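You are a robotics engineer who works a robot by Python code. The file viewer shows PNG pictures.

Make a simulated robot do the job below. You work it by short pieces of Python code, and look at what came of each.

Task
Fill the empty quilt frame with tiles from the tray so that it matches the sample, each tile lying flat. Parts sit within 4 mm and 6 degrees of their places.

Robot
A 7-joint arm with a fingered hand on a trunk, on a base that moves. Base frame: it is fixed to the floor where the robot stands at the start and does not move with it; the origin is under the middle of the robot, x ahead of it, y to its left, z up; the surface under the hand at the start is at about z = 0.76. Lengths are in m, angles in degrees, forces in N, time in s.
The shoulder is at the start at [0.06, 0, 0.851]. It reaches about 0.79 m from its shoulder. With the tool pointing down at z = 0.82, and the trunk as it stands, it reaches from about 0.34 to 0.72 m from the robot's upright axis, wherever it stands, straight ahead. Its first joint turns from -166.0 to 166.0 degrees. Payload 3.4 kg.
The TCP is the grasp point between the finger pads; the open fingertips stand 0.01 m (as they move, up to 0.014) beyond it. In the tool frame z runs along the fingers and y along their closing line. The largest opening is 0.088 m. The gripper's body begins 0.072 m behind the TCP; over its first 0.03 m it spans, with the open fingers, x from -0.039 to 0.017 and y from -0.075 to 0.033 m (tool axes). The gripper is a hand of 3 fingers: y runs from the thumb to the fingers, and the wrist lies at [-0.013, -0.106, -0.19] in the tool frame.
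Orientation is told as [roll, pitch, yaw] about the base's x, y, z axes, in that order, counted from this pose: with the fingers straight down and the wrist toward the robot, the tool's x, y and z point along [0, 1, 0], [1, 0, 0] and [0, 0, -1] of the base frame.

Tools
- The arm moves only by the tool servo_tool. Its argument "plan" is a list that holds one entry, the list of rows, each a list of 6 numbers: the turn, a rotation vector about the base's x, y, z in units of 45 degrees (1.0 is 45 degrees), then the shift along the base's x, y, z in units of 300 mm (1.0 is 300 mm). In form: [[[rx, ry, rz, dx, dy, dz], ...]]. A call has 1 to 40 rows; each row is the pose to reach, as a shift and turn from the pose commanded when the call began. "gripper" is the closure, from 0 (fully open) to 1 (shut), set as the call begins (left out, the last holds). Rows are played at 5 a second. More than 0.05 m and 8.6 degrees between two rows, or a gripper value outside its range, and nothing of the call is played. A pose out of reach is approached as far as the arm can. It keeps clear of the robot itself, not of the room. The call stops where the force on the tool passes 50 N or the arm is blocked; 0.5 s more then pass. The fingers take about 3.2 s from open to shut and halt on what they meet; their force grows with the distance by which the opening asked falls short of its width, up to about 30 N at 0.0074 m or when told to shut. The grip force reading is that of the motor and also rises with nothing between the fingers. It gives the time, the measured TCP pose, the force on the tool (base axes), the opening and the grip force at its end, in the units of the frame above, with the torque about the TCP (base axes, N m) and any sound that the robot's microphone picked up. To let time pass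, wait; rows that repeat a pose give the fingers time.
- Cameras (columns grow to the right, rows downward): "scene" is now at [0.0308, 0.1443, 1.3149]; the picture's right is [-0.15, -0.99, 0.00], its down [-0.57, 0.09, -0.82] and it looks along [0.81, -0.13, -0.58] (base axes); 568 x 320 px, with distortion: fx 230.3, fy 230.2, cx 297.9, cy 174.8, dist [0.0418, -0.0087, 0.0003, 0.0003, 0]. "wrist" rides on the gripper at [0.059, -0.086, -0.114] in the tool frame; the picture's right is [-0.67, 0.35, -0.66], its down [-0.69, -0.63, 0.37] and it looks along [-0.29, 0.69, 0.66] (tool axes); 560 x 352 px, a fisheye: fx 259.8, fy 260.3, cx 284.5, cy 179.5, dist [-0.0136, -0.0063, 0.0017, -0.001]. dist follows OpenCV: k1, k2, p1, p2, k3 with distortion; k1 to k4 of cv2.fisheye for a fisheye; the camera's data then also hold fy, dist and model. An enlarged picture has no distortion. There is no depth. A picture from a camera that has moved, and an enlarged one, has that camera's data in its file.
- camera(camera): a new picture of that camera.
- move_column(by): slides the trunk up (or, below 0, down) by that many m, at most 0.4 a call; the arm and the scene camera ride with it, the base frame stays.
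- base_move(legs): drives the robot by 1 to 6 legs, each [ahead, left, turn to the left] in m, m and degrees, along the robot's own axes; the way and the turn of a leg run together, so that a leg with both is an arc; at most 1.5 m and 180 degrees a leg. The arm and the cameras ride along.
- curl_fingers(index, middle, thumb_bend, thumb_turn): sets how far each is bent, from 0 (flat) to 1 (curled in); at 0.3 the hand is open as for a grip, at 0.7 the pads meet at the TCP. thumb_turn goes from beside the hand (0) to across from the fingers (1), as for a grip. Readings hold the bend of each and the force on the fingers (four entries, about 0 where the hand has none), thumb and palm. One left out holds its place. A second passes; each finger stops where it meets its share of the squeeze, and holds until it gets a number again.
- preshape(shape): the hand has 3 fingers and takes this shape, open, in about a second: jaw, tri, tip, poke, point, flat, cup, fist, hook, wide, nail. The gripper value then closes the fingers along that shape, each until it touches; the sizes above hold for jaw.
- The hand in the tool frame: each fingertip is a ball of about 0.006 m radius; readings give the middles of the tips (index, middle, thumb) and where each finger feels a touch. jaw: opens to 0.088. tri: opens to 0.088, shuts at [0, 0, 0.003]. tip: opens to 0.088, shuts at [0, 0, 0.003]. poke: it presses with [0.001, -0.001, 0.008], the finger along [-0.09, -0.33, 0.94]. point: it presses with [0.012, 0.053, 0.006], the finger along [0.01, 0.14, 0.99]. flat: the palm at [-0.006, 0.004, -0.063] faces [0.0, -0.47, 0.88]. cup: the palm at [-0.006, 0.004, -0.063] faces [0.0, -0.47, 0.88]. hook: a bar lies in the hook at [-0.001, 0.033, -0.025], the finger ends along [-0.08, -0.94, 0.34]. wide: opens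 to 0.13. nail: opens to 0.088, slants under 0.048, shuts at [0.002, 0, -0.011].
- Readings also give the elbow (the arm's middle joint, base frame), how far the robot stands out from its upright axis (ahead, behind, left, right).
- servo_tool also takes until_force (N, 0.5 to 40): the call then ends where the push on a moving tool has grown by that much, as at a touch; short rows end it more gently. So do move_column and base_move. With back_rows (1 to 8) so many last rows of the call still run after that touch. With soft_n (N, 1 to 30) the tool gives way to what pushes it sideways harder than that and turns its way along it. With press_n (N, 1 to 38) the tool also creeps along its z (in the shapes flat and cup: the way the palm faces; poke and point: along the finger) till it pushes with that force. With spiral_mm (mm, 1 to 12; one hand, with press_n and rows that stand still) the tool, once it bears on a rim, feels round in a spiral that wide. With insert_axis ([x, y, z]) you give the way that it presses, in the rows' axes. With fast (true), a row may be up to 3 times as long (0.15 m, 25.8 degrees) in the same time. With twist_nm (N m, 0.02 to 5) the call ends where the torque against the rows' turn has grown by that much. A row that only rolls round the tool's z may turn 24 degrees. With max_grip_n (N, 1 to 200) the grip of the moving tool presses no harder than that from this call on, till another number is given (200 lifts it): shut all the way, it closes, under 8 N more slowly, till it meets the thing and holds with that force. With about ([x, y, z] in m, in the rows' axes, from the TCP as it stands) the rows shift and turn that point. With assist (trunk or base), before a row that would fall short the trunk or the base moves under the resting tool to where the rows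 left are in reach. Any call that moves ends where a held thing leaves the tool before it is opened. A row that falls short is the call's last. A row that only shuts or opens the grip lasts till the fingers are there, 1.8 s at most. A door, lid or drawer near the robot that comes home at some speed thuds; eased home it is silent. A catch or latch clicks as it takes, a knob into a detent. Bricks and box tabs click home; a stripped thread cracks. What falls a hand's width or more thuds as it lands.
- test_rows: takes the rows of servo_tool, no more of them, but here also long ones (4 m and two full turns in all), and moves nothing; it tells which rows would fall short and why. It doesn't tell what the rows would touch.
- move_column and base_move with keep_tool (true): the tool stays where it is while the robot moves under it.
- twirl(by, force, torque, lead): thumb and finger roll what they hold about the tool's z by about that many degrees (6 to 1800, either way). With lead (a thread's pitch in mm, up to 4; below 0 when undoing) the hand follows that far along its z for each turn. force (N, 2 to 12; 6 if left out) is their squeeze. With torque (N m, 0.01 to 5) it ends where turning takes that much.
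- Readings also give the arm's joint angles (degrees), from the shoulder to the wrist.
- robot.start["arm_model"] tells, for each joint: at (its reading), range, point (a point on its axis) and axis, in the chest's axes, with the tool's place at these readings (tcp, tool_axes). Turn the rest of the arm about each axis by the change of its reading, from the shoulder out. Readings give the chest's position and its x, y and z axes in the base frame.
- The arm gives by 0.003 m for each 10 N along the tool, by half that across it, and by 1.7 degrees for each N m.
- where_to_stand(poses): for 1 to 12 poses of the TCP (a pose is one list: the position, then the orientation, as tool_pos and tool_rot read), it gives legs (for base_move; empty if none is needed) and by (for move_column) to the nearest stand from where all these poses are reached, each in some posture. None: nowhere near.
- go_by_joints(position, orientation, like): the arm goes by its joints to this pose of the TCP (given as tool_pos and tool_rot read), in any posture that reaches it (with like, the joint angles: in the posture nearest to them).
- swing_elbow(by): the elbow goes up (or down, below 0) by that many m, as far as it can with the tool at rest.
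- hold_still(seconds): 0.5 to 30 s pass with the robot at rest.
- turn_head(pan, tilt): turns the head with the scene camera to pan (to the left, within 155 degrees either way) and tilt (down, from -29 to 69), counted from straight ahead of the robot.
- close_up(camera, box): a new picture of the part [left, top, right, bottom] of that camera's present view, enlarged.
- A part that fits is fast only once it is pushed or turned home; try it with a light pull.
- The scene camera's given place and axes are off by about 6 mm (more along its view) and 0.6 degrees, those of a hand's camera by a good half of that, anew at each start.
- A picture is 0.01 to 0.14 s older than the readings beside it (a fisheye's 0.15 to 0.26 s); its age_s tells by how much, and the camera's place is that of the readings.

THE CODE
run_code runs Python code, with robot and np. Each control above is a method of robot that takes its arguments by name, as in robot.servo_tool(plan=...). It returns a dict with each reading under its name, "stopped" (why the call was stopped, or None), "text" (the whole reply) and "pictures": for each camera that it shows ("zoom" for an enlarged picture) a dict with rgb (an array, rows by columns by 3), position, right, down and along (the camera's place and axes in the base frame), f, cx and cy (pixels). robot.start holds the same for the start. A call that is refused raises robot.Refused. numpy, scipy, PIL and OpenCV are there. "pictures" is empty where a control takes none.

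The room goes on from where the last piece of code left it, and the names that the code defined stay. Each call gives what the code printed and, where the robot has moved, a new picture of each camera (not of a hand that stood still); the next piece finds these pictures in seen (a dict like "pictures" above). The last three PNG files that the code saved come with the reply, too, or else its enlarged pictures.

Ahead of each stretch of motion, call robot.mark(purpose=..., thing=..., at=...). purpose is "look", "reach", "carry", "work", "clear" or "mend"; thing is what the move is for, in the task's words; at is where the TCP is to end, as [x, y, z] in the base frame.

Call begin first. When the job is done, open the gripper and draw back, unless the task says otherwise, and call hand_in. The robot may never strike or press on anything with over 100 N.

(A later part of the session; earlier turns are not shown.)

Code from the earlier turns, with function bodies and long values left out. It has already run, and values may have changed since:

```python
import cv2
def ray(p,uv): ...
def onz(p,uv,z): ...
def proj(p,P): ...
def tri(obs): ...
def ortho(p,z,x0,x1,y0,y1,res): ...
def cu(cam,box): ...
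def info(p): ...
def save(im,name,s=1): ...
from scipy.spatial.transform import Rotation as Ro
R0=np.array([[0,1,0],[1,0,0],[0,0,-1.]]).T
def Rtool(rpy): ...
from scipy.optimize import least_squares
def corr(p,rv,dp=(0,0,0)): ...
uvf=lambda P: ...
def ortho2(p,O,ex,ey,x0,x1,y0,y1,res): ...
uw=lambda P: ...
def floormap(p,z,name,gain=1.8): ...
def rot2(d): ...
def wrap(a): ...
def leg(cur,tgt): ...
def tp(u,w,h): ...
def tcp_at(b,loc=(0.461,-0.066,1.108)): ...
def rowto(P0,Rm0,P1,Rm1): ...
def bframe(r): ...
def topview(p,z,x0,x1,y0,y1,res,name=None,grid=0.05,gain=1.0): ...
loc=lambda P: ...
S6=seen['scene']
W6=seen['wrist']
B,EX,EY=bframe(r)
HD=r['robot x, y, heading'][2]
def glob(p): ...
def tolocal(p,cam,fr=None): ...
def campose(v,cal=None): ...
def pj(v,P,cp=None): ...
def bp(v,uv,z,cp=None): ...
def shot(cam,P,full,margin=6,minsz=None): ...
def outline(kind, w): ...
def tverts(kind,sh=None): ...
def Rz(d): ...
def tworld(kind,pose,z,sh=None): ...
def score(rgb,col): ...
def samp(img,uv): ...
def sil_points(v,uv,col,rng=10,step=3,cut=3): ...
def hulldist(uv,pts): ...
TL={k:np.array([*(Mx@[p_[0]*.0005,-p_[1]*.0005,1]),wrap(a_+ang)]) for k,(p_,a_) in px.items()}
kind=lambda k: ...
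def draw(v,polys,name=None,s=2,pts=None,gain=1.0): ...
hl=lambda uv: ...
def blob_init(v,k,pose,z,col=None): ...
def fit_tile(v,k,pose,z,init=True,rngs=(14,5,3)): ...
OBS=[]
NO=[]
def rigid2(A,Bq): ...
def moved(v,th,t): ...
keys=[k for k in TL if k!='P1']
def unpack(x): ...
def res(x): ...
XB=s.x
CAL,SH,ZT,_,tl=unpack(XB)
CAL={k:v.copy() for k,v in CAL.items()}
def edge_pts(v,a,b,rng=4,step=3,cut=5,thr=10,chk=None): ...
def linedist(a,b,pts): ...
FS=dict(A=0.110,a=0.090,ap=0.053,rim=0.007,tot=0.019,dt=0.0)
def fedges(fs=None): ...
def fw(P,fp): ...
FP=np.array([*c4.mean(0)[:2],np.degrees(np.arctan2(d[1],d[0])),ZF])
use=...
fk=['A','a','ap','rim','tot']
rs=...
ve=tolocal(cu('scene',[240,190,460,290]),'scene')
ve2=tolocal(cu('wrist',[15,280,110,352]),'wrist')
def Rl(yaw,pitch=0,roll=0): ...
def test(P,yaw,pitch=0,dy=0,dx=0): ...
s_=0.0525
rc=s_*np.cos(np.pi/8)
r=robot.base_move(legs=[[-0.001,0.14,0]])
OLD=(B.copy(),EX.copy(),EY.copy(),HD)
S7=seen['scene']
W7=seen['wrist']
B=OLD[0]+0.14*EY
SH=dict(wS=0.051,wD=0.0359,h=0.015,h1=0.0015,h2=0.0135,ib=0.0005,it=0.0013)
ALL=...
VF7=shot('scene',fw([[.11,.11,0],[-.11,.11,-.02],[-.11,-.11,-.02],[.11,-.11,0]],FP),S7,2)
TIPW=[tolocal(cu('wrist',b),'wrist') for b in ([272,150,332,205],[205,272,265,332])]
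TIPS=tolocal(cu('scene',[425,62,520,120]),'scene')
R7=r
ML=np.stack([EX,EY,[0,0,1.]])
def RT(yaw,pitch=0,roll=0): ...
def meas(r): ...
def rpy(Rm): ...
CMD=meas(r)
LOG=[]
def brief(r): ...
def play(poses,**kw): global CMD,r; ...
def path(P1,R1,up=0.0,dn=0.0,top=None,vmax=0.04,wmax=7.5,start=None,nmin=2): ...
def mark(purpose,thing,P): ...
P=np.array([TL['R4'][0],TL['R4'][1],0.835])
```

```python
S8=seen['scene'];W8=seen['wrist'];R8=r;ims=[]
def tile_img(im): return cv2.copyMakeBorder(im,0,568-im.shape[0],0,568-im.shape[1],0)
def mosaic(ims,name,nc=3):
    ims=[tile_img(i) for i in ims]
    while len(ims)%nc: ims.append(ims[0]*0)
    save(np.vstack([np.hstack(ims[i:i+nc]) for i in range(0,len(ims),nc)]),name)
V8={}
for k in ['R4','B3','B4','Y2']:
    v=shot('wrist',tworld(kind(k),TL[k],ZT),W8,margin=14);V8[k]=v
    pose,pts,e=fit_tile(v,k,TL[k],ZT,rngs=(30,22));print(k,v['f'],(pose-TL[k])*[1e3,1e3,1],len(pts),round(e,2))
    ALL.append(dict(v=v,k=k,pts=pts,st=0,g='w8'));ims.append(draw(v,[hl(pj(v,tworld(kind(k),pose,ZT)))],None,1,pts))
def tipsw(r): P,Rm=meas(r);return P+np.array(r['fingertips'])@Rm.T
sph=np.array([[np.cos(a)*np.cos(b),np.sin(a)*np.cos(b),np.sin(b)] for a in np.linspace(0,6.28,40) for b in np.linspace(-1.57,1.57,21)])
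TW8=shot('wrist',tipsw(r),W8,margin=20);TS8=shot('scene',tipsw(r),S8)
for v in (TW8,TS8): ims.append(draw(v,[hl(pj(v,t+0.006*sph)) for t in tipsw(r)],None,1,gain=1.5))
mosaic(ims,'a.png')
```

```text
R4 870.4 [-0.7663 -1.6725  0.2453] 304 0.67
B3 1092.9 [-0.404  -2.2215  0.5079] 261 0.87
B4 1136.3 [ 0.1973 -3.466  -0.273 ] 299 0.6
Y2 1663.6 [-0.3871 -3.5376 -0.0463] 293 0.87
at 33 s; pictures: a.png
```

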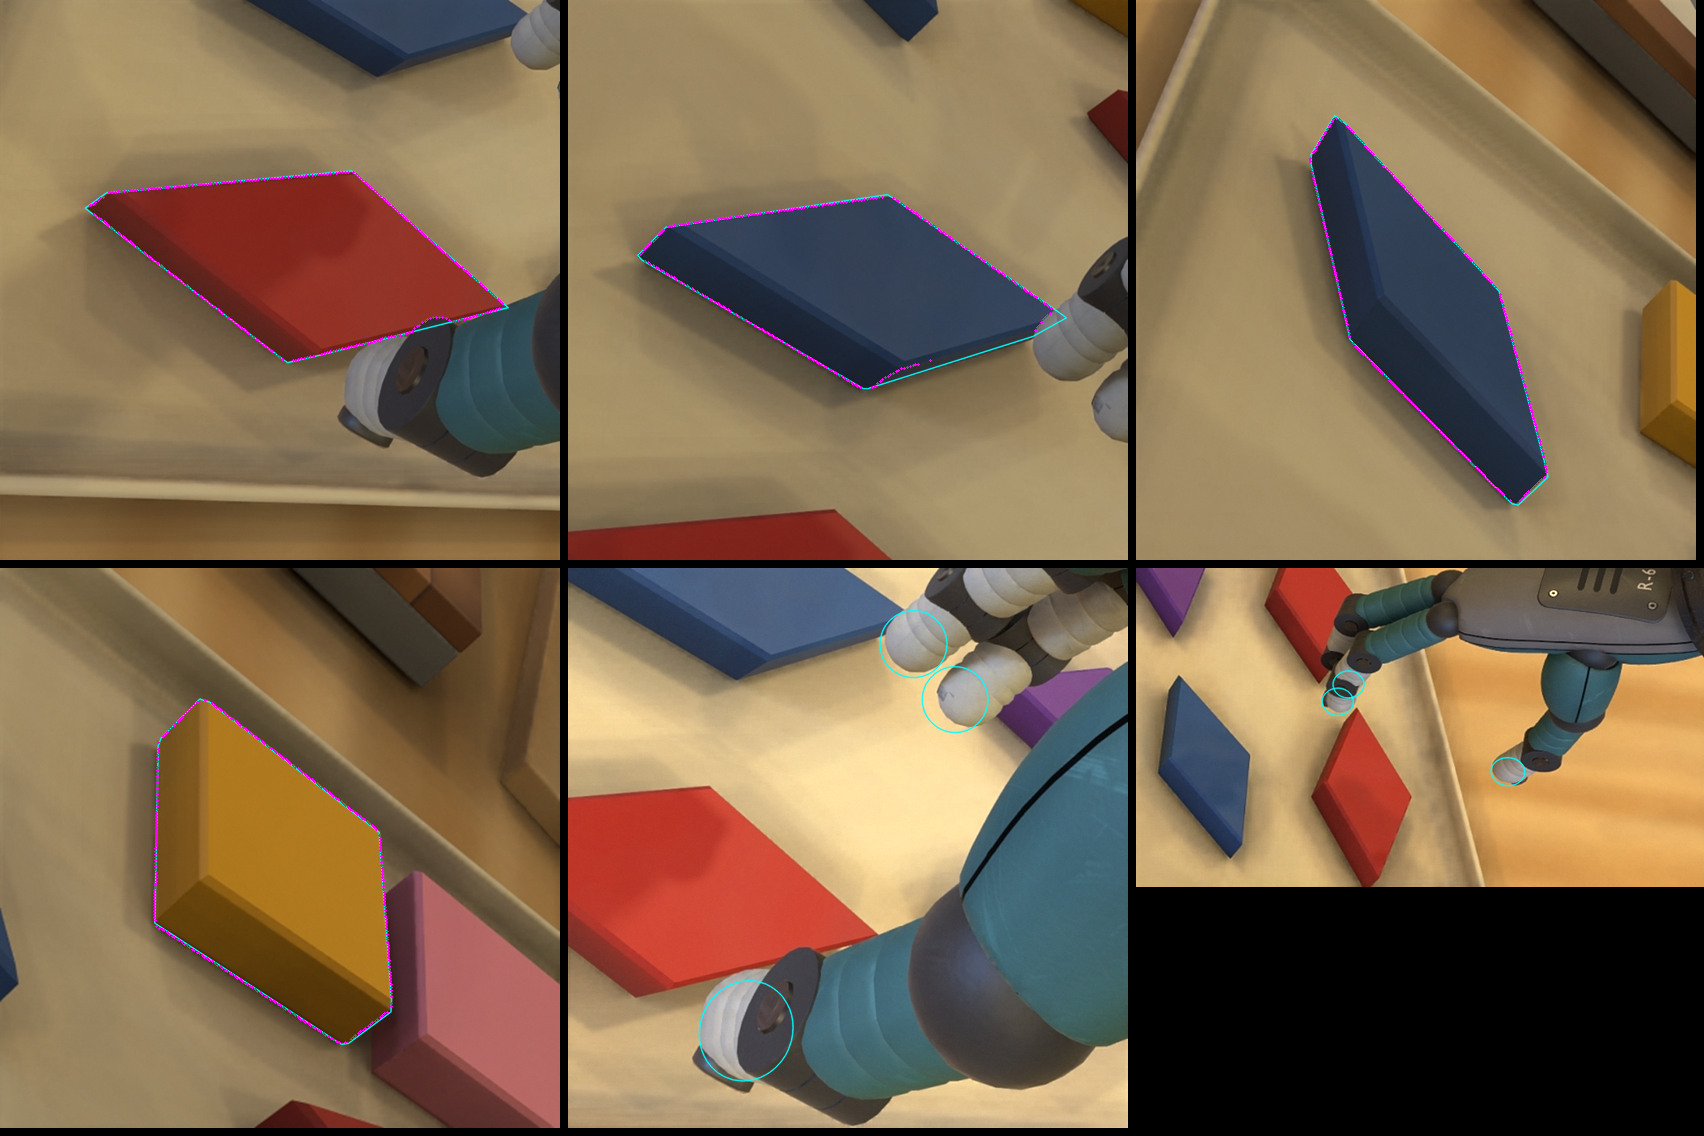

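```python
from scipy.sparse import lil_matrix
def gpose(v,cal,e):   # camera pose with a small error e (deg, mm) of the arm about the camera's place
    C,p=campose(v,cal);Re=Ro.from_rotvec(e[:3],degrees=True).as_matrix();return Re@C,p+e[3:]*1e-3
sk=['wS','wD','h','h2','h1','ib','it']
PTS=[(TW8,'w8',tipsw(R8),np.array([[348,75],[400,129],[177,452]]),np.array([5,5,10.])[:,None],True),
     (TIPW[0],'w7',tipsw(R7)[:2],np.array([[197,231],[302,342]]),np.array([10,10.])[:,None],True),
     (TS8,'s7',tipsw(R8)[[0,2]],np.array([[203,129],[372,202]]),4.,False),
     (TIPS,'s7',tipsw(R7),np.array([[208,101],[246,107],[277,271]]),6.,False)]
def bundle(ALL,groups):
    n0=26;ng=len(groups)
    def un(x):
        sh=dict(SH);sh.update({k:x[12+i]*1e-3 for i,k in enumerate(sk)})
        return {'scene':x[0:6],'wrist':x[6:12]},sh,x[19]*1e-3,[np.zeros(3),x[20:23],x[23:26]],{g:x[n0+6*i:n0+6*i+6] for i,g in enumerate(groups)},{k:x[n0+6*ng+3*i:n0+6*ng+3*i+3]*[1e-3,1e-3,1] for i,k in enumerate(keys)}
    def res(x):
        cal,sh,z,off,ge,tl=un(x);out=[];cps={};tv={k:tworld(kind(k),tl[k],z,sh) for k in keys}
        for o in ALL:
            if o['g'] not in cps:
                f=off[o['st']];cps[o['g']]=gpose(moved(o['v'],f[2],f[:2]*1e-3),cal,ge.get(o['g'],np.zeros(6)))
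            out.append(hulldist(pj(o['v'],tv[o['k']],cps[o['g']]),o['pts']))
        d=np.concatenate(out);out=[0.5*np.sign(d)*np.sqrt(np.log1p(d**2))]
        for v,g,X,uv,sg,own in PTS: out.append(((pj(v,X,campose(v,cal))-uv)/sg).ravel())
        out.append(x[:12]/np.array([.6]*3+[6,6,9]+[.35]*3+[3.5,3.5,5]))
        for g in groups: out.append(ge[g]/([.15]*3+[1.]*3))
        out.append((x[14:19]-[15,13.5,1.5,0.3,1.3])/2)
        return np.concatenate(out)
    x0=np.r_[CAL['scene'],CAL['wrist'],[SH[k]*1e3 for k in sk],ZT*1e3,np.zeros(6+6*ng),np.concatenate([TL[k]*[1e3,1e3,1] for k in keys])]
    s=least_squares(res,x0,max_nfev=25);sd=np.sqrt(np.diag(np.linalg.pinv(s.jac.T@s.jac)));print('rms',2*np.std(s.fun));print(s.x[:26]);print(sd[:26]);return un(s.x)
out=bundle(ALL,['s6','w6','wn','w7','w8']);print(out[4]);print(out[5])
```

```text
rms 0.3191187717788446
[ -0.9491   0.1528  -0.3794  -5.2103   2.3835  -2.0693   0.1051   0.0897  -0.0512   1.5866   0.1237   4.4084  51.3304  36.1112  16.144   14.6471
   1.4854   1.0431   0.9832 764.9615  -0.2265   0.4228  -0.0197   5.7228   0.6545  -0.0684]
[0.0366 0.1473 0.2086 2.183  1.5589 2.3113 0.1744 0.1152 0.1751 0.4822 0.672  1.2614 0.1817 0.1276 0.1631 0.1847 0.177  0.1391 0.1232 1.3703 0.9892
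 1.0848 0.1057 2.4097 3.2836 0.1755]
{'s6': array([-0.0266, -0.0058,  0.0029,  0.2476, -0.299 , -0.1141]), 'w6': array([-0.0174, -0.0642, -0.0282, -0.2476,  0.2991, -0.712 ]), 'wn': array([0.1458, 0.0244, 0.    , 0.    , 0.    , 0.3116]), 'w7': array([ 0.0401, -0.0114, -0.0341,  0.4517, -2.1995,  0.8297]), 'w8': array([-0.0297,  0.0637,  0.033 , -0.324 ,  0.6981, -0.066 ])}
{'G1': array([  0.7742,  -0.1139, 100.9832]), 'G2': array([ 0.7662, -0.0351, 67.2694]), 'B1': array([  0.7469,   0.0547, 139.4177]), 'B2': array([ 0.6986, -0.1235, 94.0992]), 'R1': array([ 0.6555,  0.0112, 88.7054]), 'Y1': array([ 0.6527,  0.0992, 84.579 ]), 'Y2': array([ 0.524 ,  0.0771, 95.8256]), 'R2': array([  0.5745,   0.0097, 178.5672]), 'V1': array([   0.5967,   -0.0708, -175.6197]), 'R3': array([   0.5829,   -0.1405, -175.7148]), 'R4': array([   0.4674,   -0.1541, -179.6385]), 'B3': array([   0.4703,   -0.0831, -165.0813]), 'B4': array([  0.4331,   0.0261, 138.3691])}
at 33 s; pictures: none, as the robot has not moved
```

```python
CAL={k:v.copy() for k,v in out[0].items()};SH=dict(out[1]);ZT=out[2];TL.update(out[5]);GE=out[4]
ZF=ZT-0.003+0.0212;FP[3]=ZF;FP[:2]+=[0.001,0.002];vf=VF7
for rng in (6,3,2):
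    E=fedges();FO={e:edge_pts(vf,*pj(vf,fw(E[e],FP)),rng=rng,cut=8) for e in use}
    s=least_squares(rs,np.r_[FP[:3]*[1e3,1e3,1],[FS[k]*1e3 for k in fk]],loss='cauchy',f_scale=rng/3)
    FP[:3]=s.x[:3]*[1e-3,1e-3,1];FS.update({k:s.x[3+i]*1e-3 for i,k in enumerate(fk)});print(s.x,np.std(s.fun))
def top(v,z,x0,x1,y0,y1,res,grid=0.05,gain=1.0,cp=None,polys=()):
    X,Y=np.meshgrid(np.arange(x1,x0,-res),np.arange(y1,y0,-res),indexing='ij');P=np.c_[X.ravel(),Y.ravel(),np.full(X.size,z)]
    cp=cp or campose(v);uv=pj(v,P,cp);uv[((P-cp[1])@cp[0])[:,2]<0.01]=-10;uv=uv.reshape(*X.shape,2).astype(np.float32)
    im=np.clip(cv2.remap(v['rgb'],uv[...,0],uv[...,1],cv2.INTER_CUBIC)*gain,0,255).astype(np.uint8)
    if grid:
        for y in np.arange(np.ceil(y0/grid)*grid,y1,grid):
            k=int(round((y1-y)/res));cv2.line(im,(k,0),(k,5000),(90,90,90),1);cv2.putText(im,'%.2f'%y,(k+2,12),0,0.4,(255,255,255))
        for x in np.arange(np.ceil(x0/grid)*grid,x1,grid):
            k=int(round((x1-x)/res));cv2.line(im,(0,k),(5000,k),(90,90,90),1);cv2.putText(im,'%.2f'%x,(2,k-3),0,0.4,(255,255,255))
    for Q in polys: cv2.polylines(im,[np.round(np.c_[(y1-Q[:,1])/res,(x1-Q[:,0])/res]*16).astype(np.int32)],True,(0,255,255),1,cv2.LINE_AA,4)
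    return im
vs=tolocal(cu('scene',[335,100,460,220]),'scene');vw=tolocal(cu('wrist',[95,10,330,320]),'wrist')
save(np.hstack([top(vs,0.777,0.35,0.85,-0.23,0.17,0.0005),top(vw,0.777,0.35,0.85,-0.23,0.17,0.0005,cp=gpose(vw,CAL,GE['w8']))]),'a.png')
pose,pts,e=fit_tile(V8['R4'],'R4',TL['R4'],ZT,init=False,rngs=(8,4));print(pose,e)
```

```text
[469.8764 320.3714   0.1953 109.3066  89.5506  52.203    5.4399  20.7177] 1.6568888312390877
[469.9852 320.5252   0.1144 109.2518  89.6159  52.7116   6.9101  21.0069] 0.19535331345594537
[469.9848 320.5255   0.1131 109.2459  89.6217  52.7153   6.9124  21.0167] 0.2021220478612671
[   0.468    -0.1547 -179.6502] 0.3989777987939103
at 33 s; pictures: a.png
```

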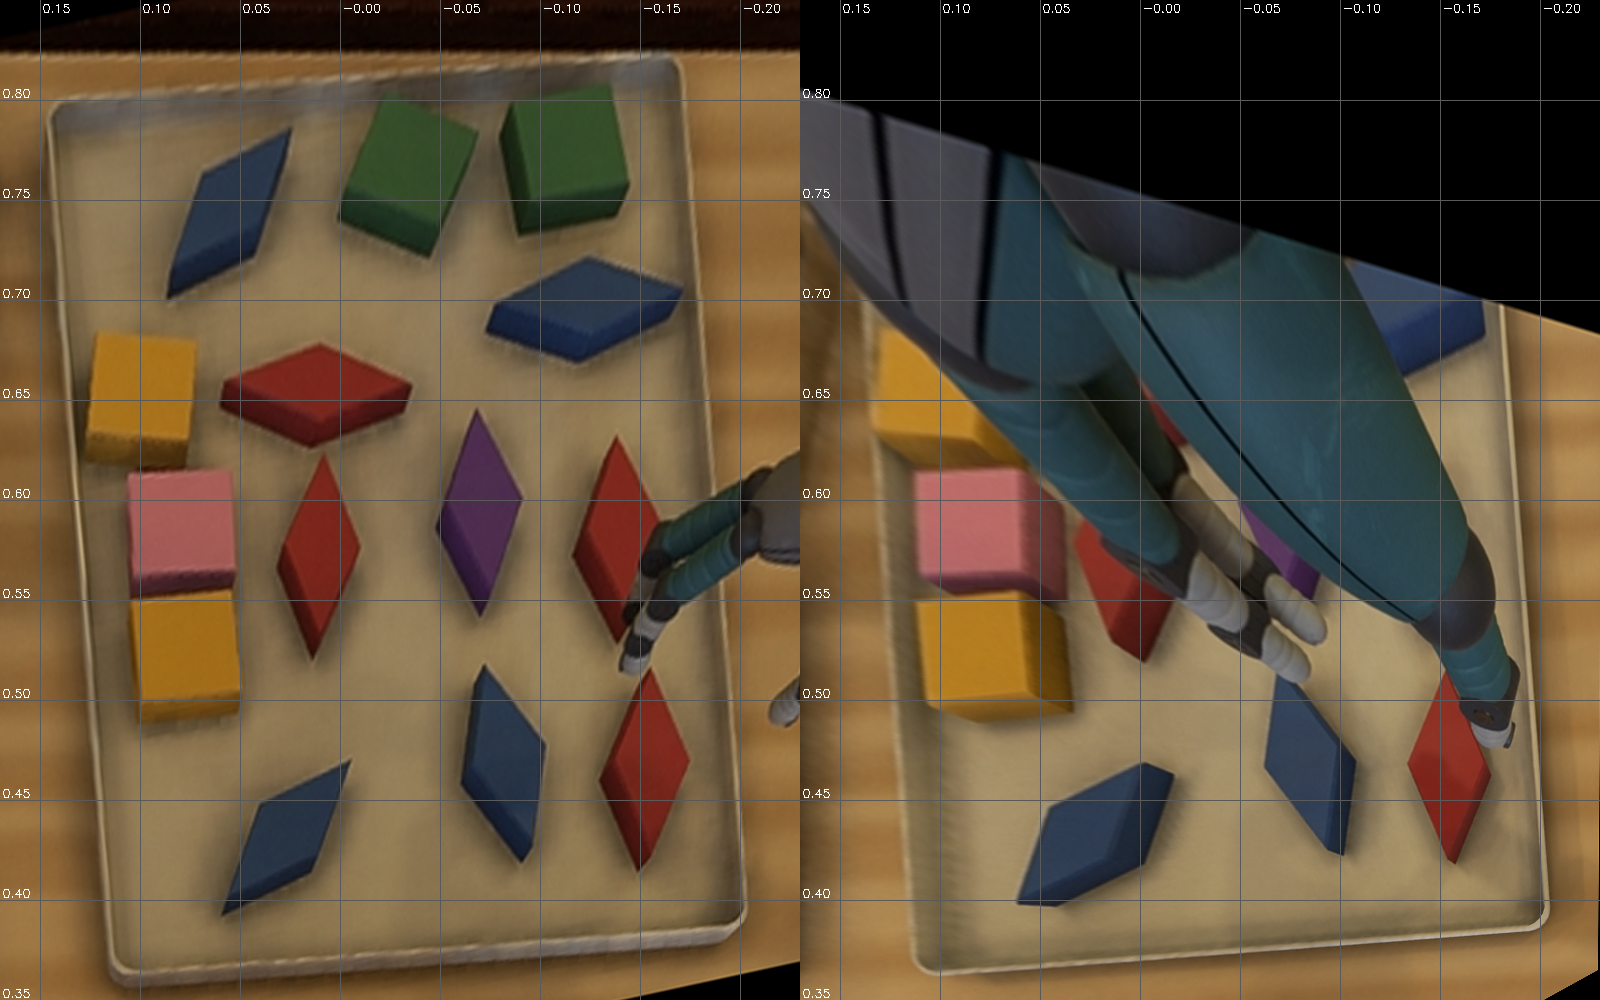

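```python
def grasp_pose(pose,yaw_near,zc=0.0115,delta=-67.5,d=-0.0023):
    yaw=pose[2]-delta;per=180 if abs(delta)>1 else 90
    yaw=yaw_near+((yaw-yaw_near+per/2)%per-per/2);Rm=RT(yaw)
    return np.array([pose[0],pose[1],ZT+zc+0.003])+Rm@[d,0.0005,0],Rm
P,Rm=grasp_pose(pose,68,zc=0.0105)
mark("reach","red diamond tile",P)
play(path(P,Rm,vmax=0.02),gripper=0.46)
if not r['stopped'] and abs(r['ft_force'][2])<2.5:
    play([CMD],gripper=1.0,max_grip_n=8)
```

```text
t 34.9 stop None P [ 472.2 -154.5  778.6] rpy [ 0.2  0.1 67.9] err [1.9 0.5 0.1] [0.2  0.1  0.05] F [ 0.3 -1.   1. ] w 0.0471 gf 0.0 [0.0, 0.1, 0.0, 0.0, 0.0, 0.1] 
  tips [[0.0046, 0.0306, 0.0033], [-0.0096, 0.0294, 0.0031], [-0.0007, -0.0307, 0.0018]] q [25.3, 42.7, -11.4, 86.5, 47.4, 69.5, -127.0] trunk [-0.439, 0.151] {"joints allow a turn about the tool's z of": [360.0, -100.0]}
t 36.5 stop None P [ 472.3 -154.4  778.9] rpy [ 0.1  0.1 67.9] err [2.  0.6 0.4] [0.1  0.1  0.05] F [-0.7  0.5  0.8] w 0.0293 gf 8.0 [5.0, 3.7, 0.0, 0.0, 8.3, 0.0] 
  tips [[0.0041, 0.0203, 0.0031], [-0.0088, 0.0209, 0.0045], [0.0001, -0.023, 0.003]] q [25.3, 42.7, -11.4, 86.5, 47.4, 69.5, -127.0] trunk [-0.439, 0.151] {'mean force': [-0.02, 0.07, 0.14], 'touch': [[0.0048, 0.0165, 0.0039], [-0.0092, 0.0166, 0.0042], [-0.0001, -0.0189, 0.0031]], "joints allow a turn about the tool's z of": [360.0, -100.0]}
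at 36 s; pictures: scene, wrist
```

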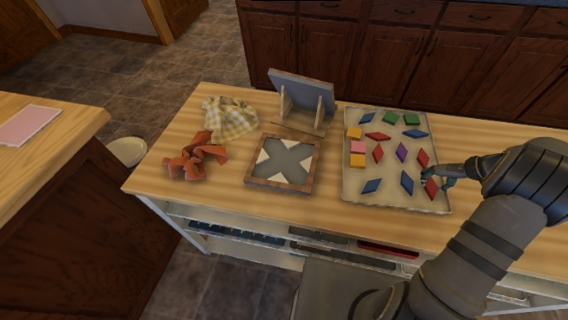

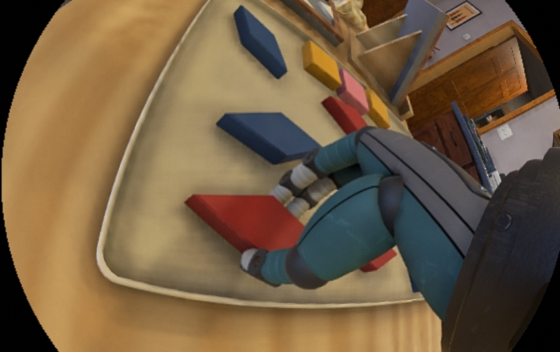

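```python
S9=seen['scene'];W9=seen['wrist'];R9=r
X=np.vstack([tworld('D',pose,ZT),tipsw(r)])
vw=shot('wrist',tworld('D',pose,ZT)[[1,2,3,13,14,15]],W9,margin=12);vs=shot('scene',X,S9,minsz=[60,34])
ims=[]
for v in (vw,vs):
    p_,pts,e=fit_tile(v,'R4',pose,ZT,init=False,rngs=(12,6,3));print(p_,e)
    ims.append(draw(v,[hl(pj(v,tworld('D',p_,ZT)))]+[hl(pj(v,t+0.0042*sph)) for t in tipsw(r)],None,2,pts,gain=1.5))
save(ims[0],'a.png');save(ims[1],'b.png')
for k in ['B3','B4']:
    v=shot('wrist',tworld(kind(k),TL[k],ZT),W9,margin=10)
    p_,pts,e=fit_tile(v,k,TL[k],ZT,rngs=(20,12));print(k,v['f'],(p_-TL[k])*[1e3,1e3,1],len(pts),round(e,2));ALL.append(dict(v=v,k=k,pts=pts,st=0,g='w9'))
vv=tolocal(cu('wrist',[175,150,405,300]),'wrist');draw(vv,[],'c.png',2,gain=1.5)
```

```text
[   0.4682   -0.1544 -179.7304] 0.1443913641200398
[   0.4673   -0.1543 -179.5503] 0.39759854489035457
B3 1054.6 [ 0.8074 -0.0088 -0.029 ] 301 0.53
B4 1130.4 [0.7231 0.6137 0.0162] 331 0.53
at 36 s; pictures: a.png, b.png, c.png
```

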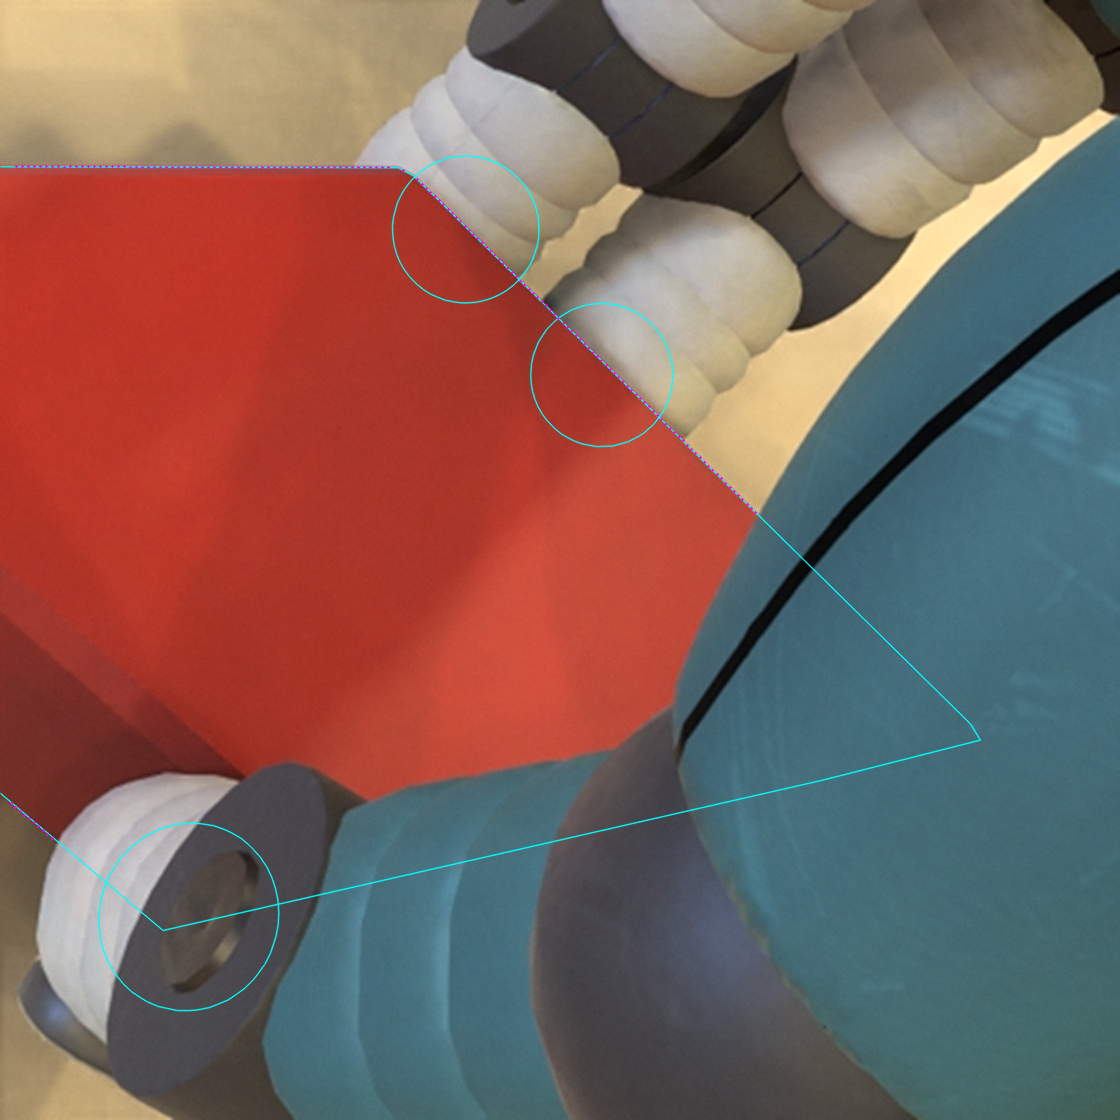

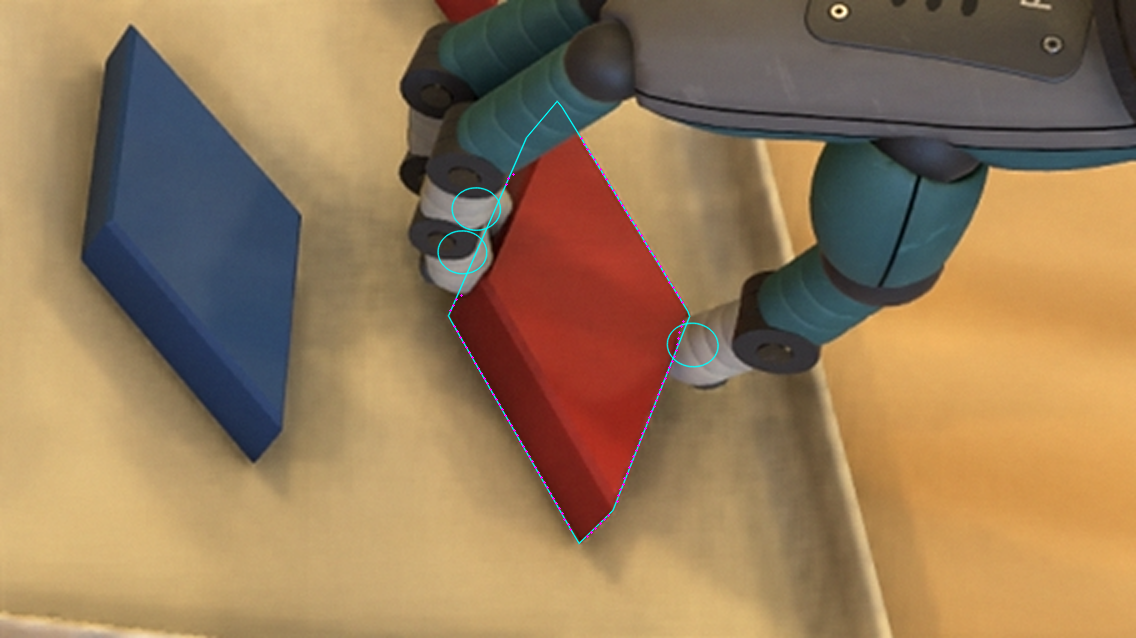

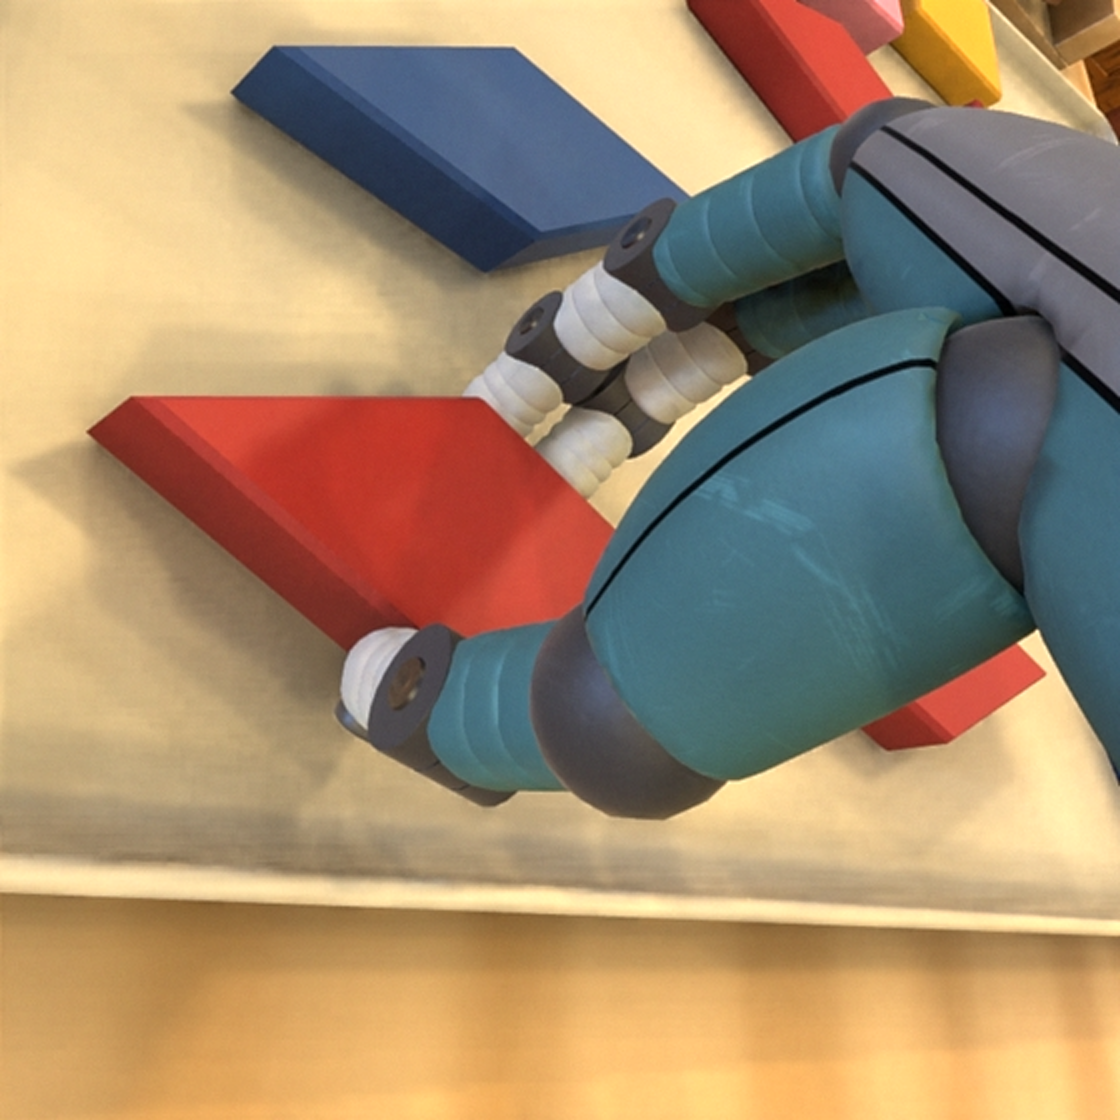

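```python
def T4(P,Rm): T_=np.eye(4);T_[:3,:3]=Rm;T_[:3,3]=P;return T_
ap4=lambda T_,X:np.atleast_2d(X)@T_[:3,:3].T+T_[:3,3]
inv=np.linalg.inv
def flatT(pose,z): return T4([pose[0],pose[1],z],Rz(pose[2]))
def pert(T_,e): return T4(T_[:3,3]+np.array(e[3:])*1e-3,Ro.from_rotvec(e[:3],degrees=True).as_matrix()@T_[:3,:3])
def six(T_): return np.r_[T_[:3,3]*1e3,Ro.from_matrix(T_[:3,:3]).as_euler('xyz',degrees=True)].round(2)
RIM=0.007;SP=0.0526
TF=flatT(FP,ZF-RIM)      # frame: origin at the middle of its floor
def slot(k,dx=0,dy=0,dz=0,da=0):
    if isinstance(k,tuple): c=(FS['a']+SP*0.7071)/2;return flatT([k[0]*c+dx,k[1]*c+dy,da],dz)
    a_=22.5+45*k;c=rot2(a_)@[SP*np.cos(np.pi/8),0];return flatT([c[0]+dx,c[1]+dy,a_+da],dz)
def near_sym(Tt,Tref,kd):
    c=[Tt@T4([0,0,0],Rz(a_)) for a_ in range(0,360,90 if kd=='S' else 180)];return max(c,key=lambda t:np.trace(t[:3,:3].T@Tref[:3,:3]))
def tool_for(Ttile,yaw,kd):
    Tt=near_sym(Ttile,T4([0,0,0],RT(yaw))@TH,kd)@inv(TH);return Tt[:3,3],Tt[:3,:3]
p_,pts,e=fit_tile(vv,'R4',pose,ZT,init=False,rngs=(6,3));print(p_,e)
TH=inv(T4(*meas(r)))@flatT(p_,ZT);print(six(TH))
HAND=(np.array([(455,400),(500,320),(585,250),(635,190),(690,180),(830,108),(900,85),(1120,130),(3000,130),(3000,2500),(1120,800),(1020,620),(790,790),(650,835),(480,820),(322,725),(345,635),(420,612),(470,625),(565,600),(600,525)])/2-vv['c'])/vv['f']
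PLACED={}
P,Rm=tool_for(TF@slot(0,dx=-0.001,dy=0.001,dz=0.014),90,'D')
mark("carry","red diamond tile",tool_for(TF@slot(0),90,'D')[0])
pp=path(P,Rm,up=0.085,dn=0.06);print(len(pp),[(p[0]*1e3).round().tolist() for p in pp])
play(pp)
```

```text
[   0.4681   -0.1544 -179.7304] 0.07930549978095792
[  3.85  -1.5   13.95 179.95  -0.13 -22.37]
16 [[470.0, -154.0, 792.0], [472.0, -140.0, 814.0], [475.0, -104.0, 829.0], [479.0, -65.0, 838.0], [483.0, -26.0, 843.0], [486.0, 14.0, 847.0], [490.0, 53.0, 849.0], [494.0, 93.0, 850.0], [498.0, 133.0, 851.0], [502.0, 173.0, 850.0], [505.0, 212.0, 848.0], [509.0, 252.0, 845.0], [513.0, 291.0, 840.0], [516.0, 324.0, 830.0], [518.0, 340.0, 815.0], [518.0, 342.0, 804.0]]
t 40.8 stop None P [517.9 341.5 805.3] rpy [ 0.2  0.2 90.3] err [ 0.2 -0.3  1.2] [0.1  0.1  0.06] F [-0.4 -0.6  0.4] w 0.0302 gf 7.8 [4.8, 3.5, 0.1, 0.0, 8.4, 0.0] 
  tips [[0.0047, 0.02, 0.0027], [-0.0094, 0.0202, 0.0031], [0.0, -0.0244, 0.0034]] q [-24.9, 54.1, 2.8, 59.9, 38.2, 55.0, -83.5] trunk [-0.439, 0.151] {'touch': [[0.0054, 0.0157, 0.0028], [-0.0087, 0.0157, 0.003], [-0.0005, -0.0199, 0.0026]], "joints allow a turn about the tool's z of": [140.0, -20.0]}
at 41 s; pictures: scene, wrist
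```

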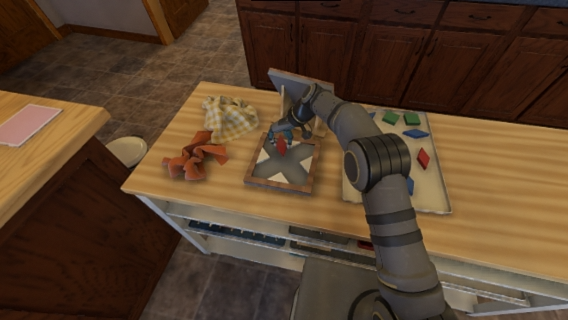

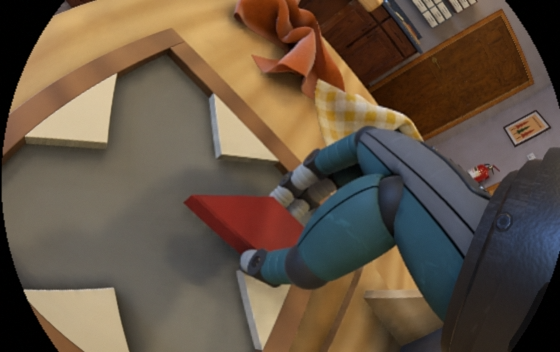

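```python
from matplotlib.path import Path as MPath
```

```text
Traceback (most recent call last):
  File "code35", line 2, in <module>
    from matplotlib.path import Path as MPath
ModuleNotFoundError: No module named 'matplotlib'
at 41 s; pictures: none, as the robot has not moved
```

```python
def inpoly(poly,pts,m=0):
    c=np.asarray(poly,np.float32).reshape(-1,1,2);return np.array([cv2.pointPolygonTest(c,(float(a),float(b)),True)>-m for a,b in pts],bool)
def handmask(v,pts):
    if not len(pts): return np.zeros(0,bool)
    m=np.zeros(len(pts),bool)
    if v['cam']=='wrist': m|=inpoly(HAND*v['f']+v['c'],pts,v['f']*(0.004 if r['gripper_width']<0.036 else 0.03))
    P,Rm=meas(r)
    for t in np.array(r['fingertips']):
        X=np.vstack([t+0.0075*sph[::7],t+[0,np.sign(t[1])*0.006,-0.02]+0.0085*sph[::7]]);m|=inpoly(hl(pj(v,P+X@Rm.T)),pts)
    return m
def fE(): return {k:e+[0,0,RIM] for k,e in fedges().items()}
lum=lambda c:c.mean()
def frame_pts(views,Tf,occ,rngmm):
    E=fE();out=[]
    for v in views:
        cp=campose(v);hs=[hl(pj(v,X,cp)) for X in occ]
        for e in [(n_,q_) for n_ in('tb','t1','t2') for q_ in range(4)]:
            X=ap4(Tf,E[e]);dep=((X-cp[1])@cp[0])[:,2]
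            if dep.min()<0.03 or ('q' in v and v['q']!=e[1]): continue
            a,b=pj(v,X,cp);rng=max(2,rngmm*1e-3*v['f']/dep.mean())
            pts=edge_pts(v,a,b,rng=rng,step=max(3,np.linalg.norm(b-a)/40),cut=max(6,np.linalg.norm(b-a)*0.06),thr=25)
            if not len(pts): continue
            cen=pj(v,ap4(Tf,np.array([0.078,0,RIM])@Rz(90*e[1]).T),cp)[0];t=(b-a)/np.linalg.norm(b-a);n=np.array([t[1],-t[0]]);n*=np.sign(n@(cen-a))
            ci=samp(v['rgb'],pts+3*n);co=samp(v['rgb'],pts-3*n);c2=samp(v['rgb'],pts+(3+1.5*rng)*n)
            ok=(ci.mean(1)>co.mean(1)+12)&(abs(ci.mean(1)-c2.mean(1))<18)&~handmask(v,pts)
            for h in hs: ok&=~inpoly(h,pts,3+rng*0.5)
            if ok.sum()>=4: out.append((v,e,pts[ok],dep.mean()/v['f']*1e3))
    return out
def fit_frame(views,Tf0,held=None,rngs=(3,1.2,0.6),sig=(.3,.3,1,4,4,1.5)):
    E=fE();x=np.zeros(6)
    for rng in rngs:
        Tf=pert(Tf0,x);occ=[ap4(Tf@t,tverts(kind(k))) for k,t in PLACED.items()]+([held] if held is not None else [])
        ob=frame_pts(views,Tf,occ,rng);cps={id(v):campose(v) for v in views}
        def rs(x):
            Tf=pert(Tf0,x);d=np.concatenate([linedist(*pj(v,ap4(Tf,E[e]),cps[id(v)]),p_)*sc for v,e,p_,sc in ob])/(rng/5)
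            return np.r_[np.sign(d)*np.sqrt(np.log1p(d**2)),x/sig]
        s=least_squares(rs,x);x=s.x
    Tf=pert(Tf0,x);d=np.concatenate([linedist(*pj(v,ap4(Tf,E[e])),p_)*sc for v,e,p_,sc in ob])
    print(' frame',views[0]['cam'],x.round(2),'sd',np.sqrt(np.diag(inv(s.jac.T@s.jac))).round(2),'n',len(d),'med',np.median(abs(d)).round(3));return Tf,ob
def fit_held(views,k,T0,rngs=(2,0.8,0.5),sig=(2,2,2,2,2,1.)):
    x=np.zeros(6);V_=tverts(kind(k))
    for rng in rngs:
        ob=[]
        for v in views:
            cp=campose(v);sc=((T0[:3,3]-cp[1])@cp[0])[2]/v['f']*1e3
            pts=sil_points(v,pj(v,ap4(pert(T0,x),V_),cp),k[0],max(2,rng/sc));pts=pts[~handmask(v,pts)];ob.append((v,cp,pts,sc))
        def dd(x): X=ap4(pert(T0,x),V_);return np.concatenate([hulldist(pj(v,X,cp),p_)*sc for v,cp,p_,sc in ob])
        def rs(x): d=dd(x)/(rng/5);return np.r_[np.sign(d)*np.sqrt(np.log1p(d**2)),x/sig]
        s=least_squares(rs,x);x=s.x
    print(' held',views[0]['cam'],x.round(2),'sd',np.sqrt(np.diag(inv(s.jac.T@s.jac))).round(2),'n',len(dd(x)),'med',np.median(abs(dd(x))).round(3));return pert(T0,x),ob
def wshot(X,W,margin=8):
    uv=proj(corr(W,CAL['wrist'][:3],CAL['wrist'][3:]*1e-3),glob(X));lo=np.clip(uv.min(0)-margin,[40,0],[560,352]);hi=np.clip(uv.max(0)+margin,[40,0],[560,352])
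    if (hi-lo).min()<25: return None
    return tolocal(cu('wrist',[*lo,*hi]),'wrist')
def overlay(v,Tf,tiles,pts=None,s=1,gain=1.3):
    E=fE();cp=campose(v);L=[ap4(Tf,E[(n_,q_)]) for n_ in('tb','t1','t2','in1','in2') for q_ in range(4)]
    return draw(v,[pj(v,X) for X in L if ((X-cp[1])@cp[0])[:,2].min()>0.02]+[hl(pj(v,X)) for X in tiles],None,s,pts,gain)
def look(k,scene=True):
    global TH,TFw,TTw,VH,VS
    W=robot.camera(camera='wrist')['pictures']['wrist'];Tt=T4(*meas(r));T0=Tt@TH;V_=tverts(kind(k))
    VH=tolocal(cu('wrist',[175,160,335,290]),'wrist');TTw,oh=fit_held([VH],k,T0);TH=inv(Tt)@TTw
    views=[];E=fE()
    for q_ in range(4):
        v=wshot(ap4(TF,np.vstack([E[('tb',q_)],E[('t1',q_)]])),W)
        if v is not None: v['q']=q_;views.append(v)
    TFw,ob=fit_frame(views,TF,ap4(TTw,V_))
    ims=[overlay(VH,TFw,[ap4(TTw,V_)],oh[0][2])]+[overlay(v,TFw,[],np.vstack([np.zeros((0,2))]+[o[2] for o in ob if o[0] is v])) for v in views]
    rel=inv(TFw)@TTw;print(' tile in frame',six(rel),' in hand',six(TH))
    if scene:
        VS=shot('scene',ap4(TF,[[.095,.095,0.02],[-.095,.095,0],[-.095,-.095,0],[.095,-.095,0.02]]),S7,1);ims.append(overlay(VS,TF,[ap4(TF@rel,V_)]))
    mosaic(ims,'a.png');return rel
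rel=look('R4');print(six(slot(0)))
p_,pts,e=fit_tile(VS,'R4',six(TF@rel)[[0,1,5]]*[1e-3,1e-3,1],(TF@rel)[2,3],init=False,rngs=(5,3));print('scene says',six(inv(TF)@flatT(p_,(TF@rel)[2,3])),e)
```

```text
held wrist [ 0.6  -0.61 -0.95  0.79  0.03 -0.29] sd [0.3  0.28 0.13 0.06 0.38 0.83] n 176 med 0.008
 frame wrist [ 0.09 -0.07 -0.06 -0.26 -2.56  2.28] sd [0.02 0.02 0.01 0.01 0.01 0.02] n 363 med 0.074
 tile in frame [  45.15   21.97   12.55   -0.21    0.55 -158.34]  in hand [  3.06  -1.47  14.23 179.62  -0.92 -21.42]
[44.9 18.6  0.   0.   0.  22.5]
scene says [  46.33   21.33   12.55    0.      0.   -158.37] 0.30558635342063994
at 41 s; pictures: a.png
```

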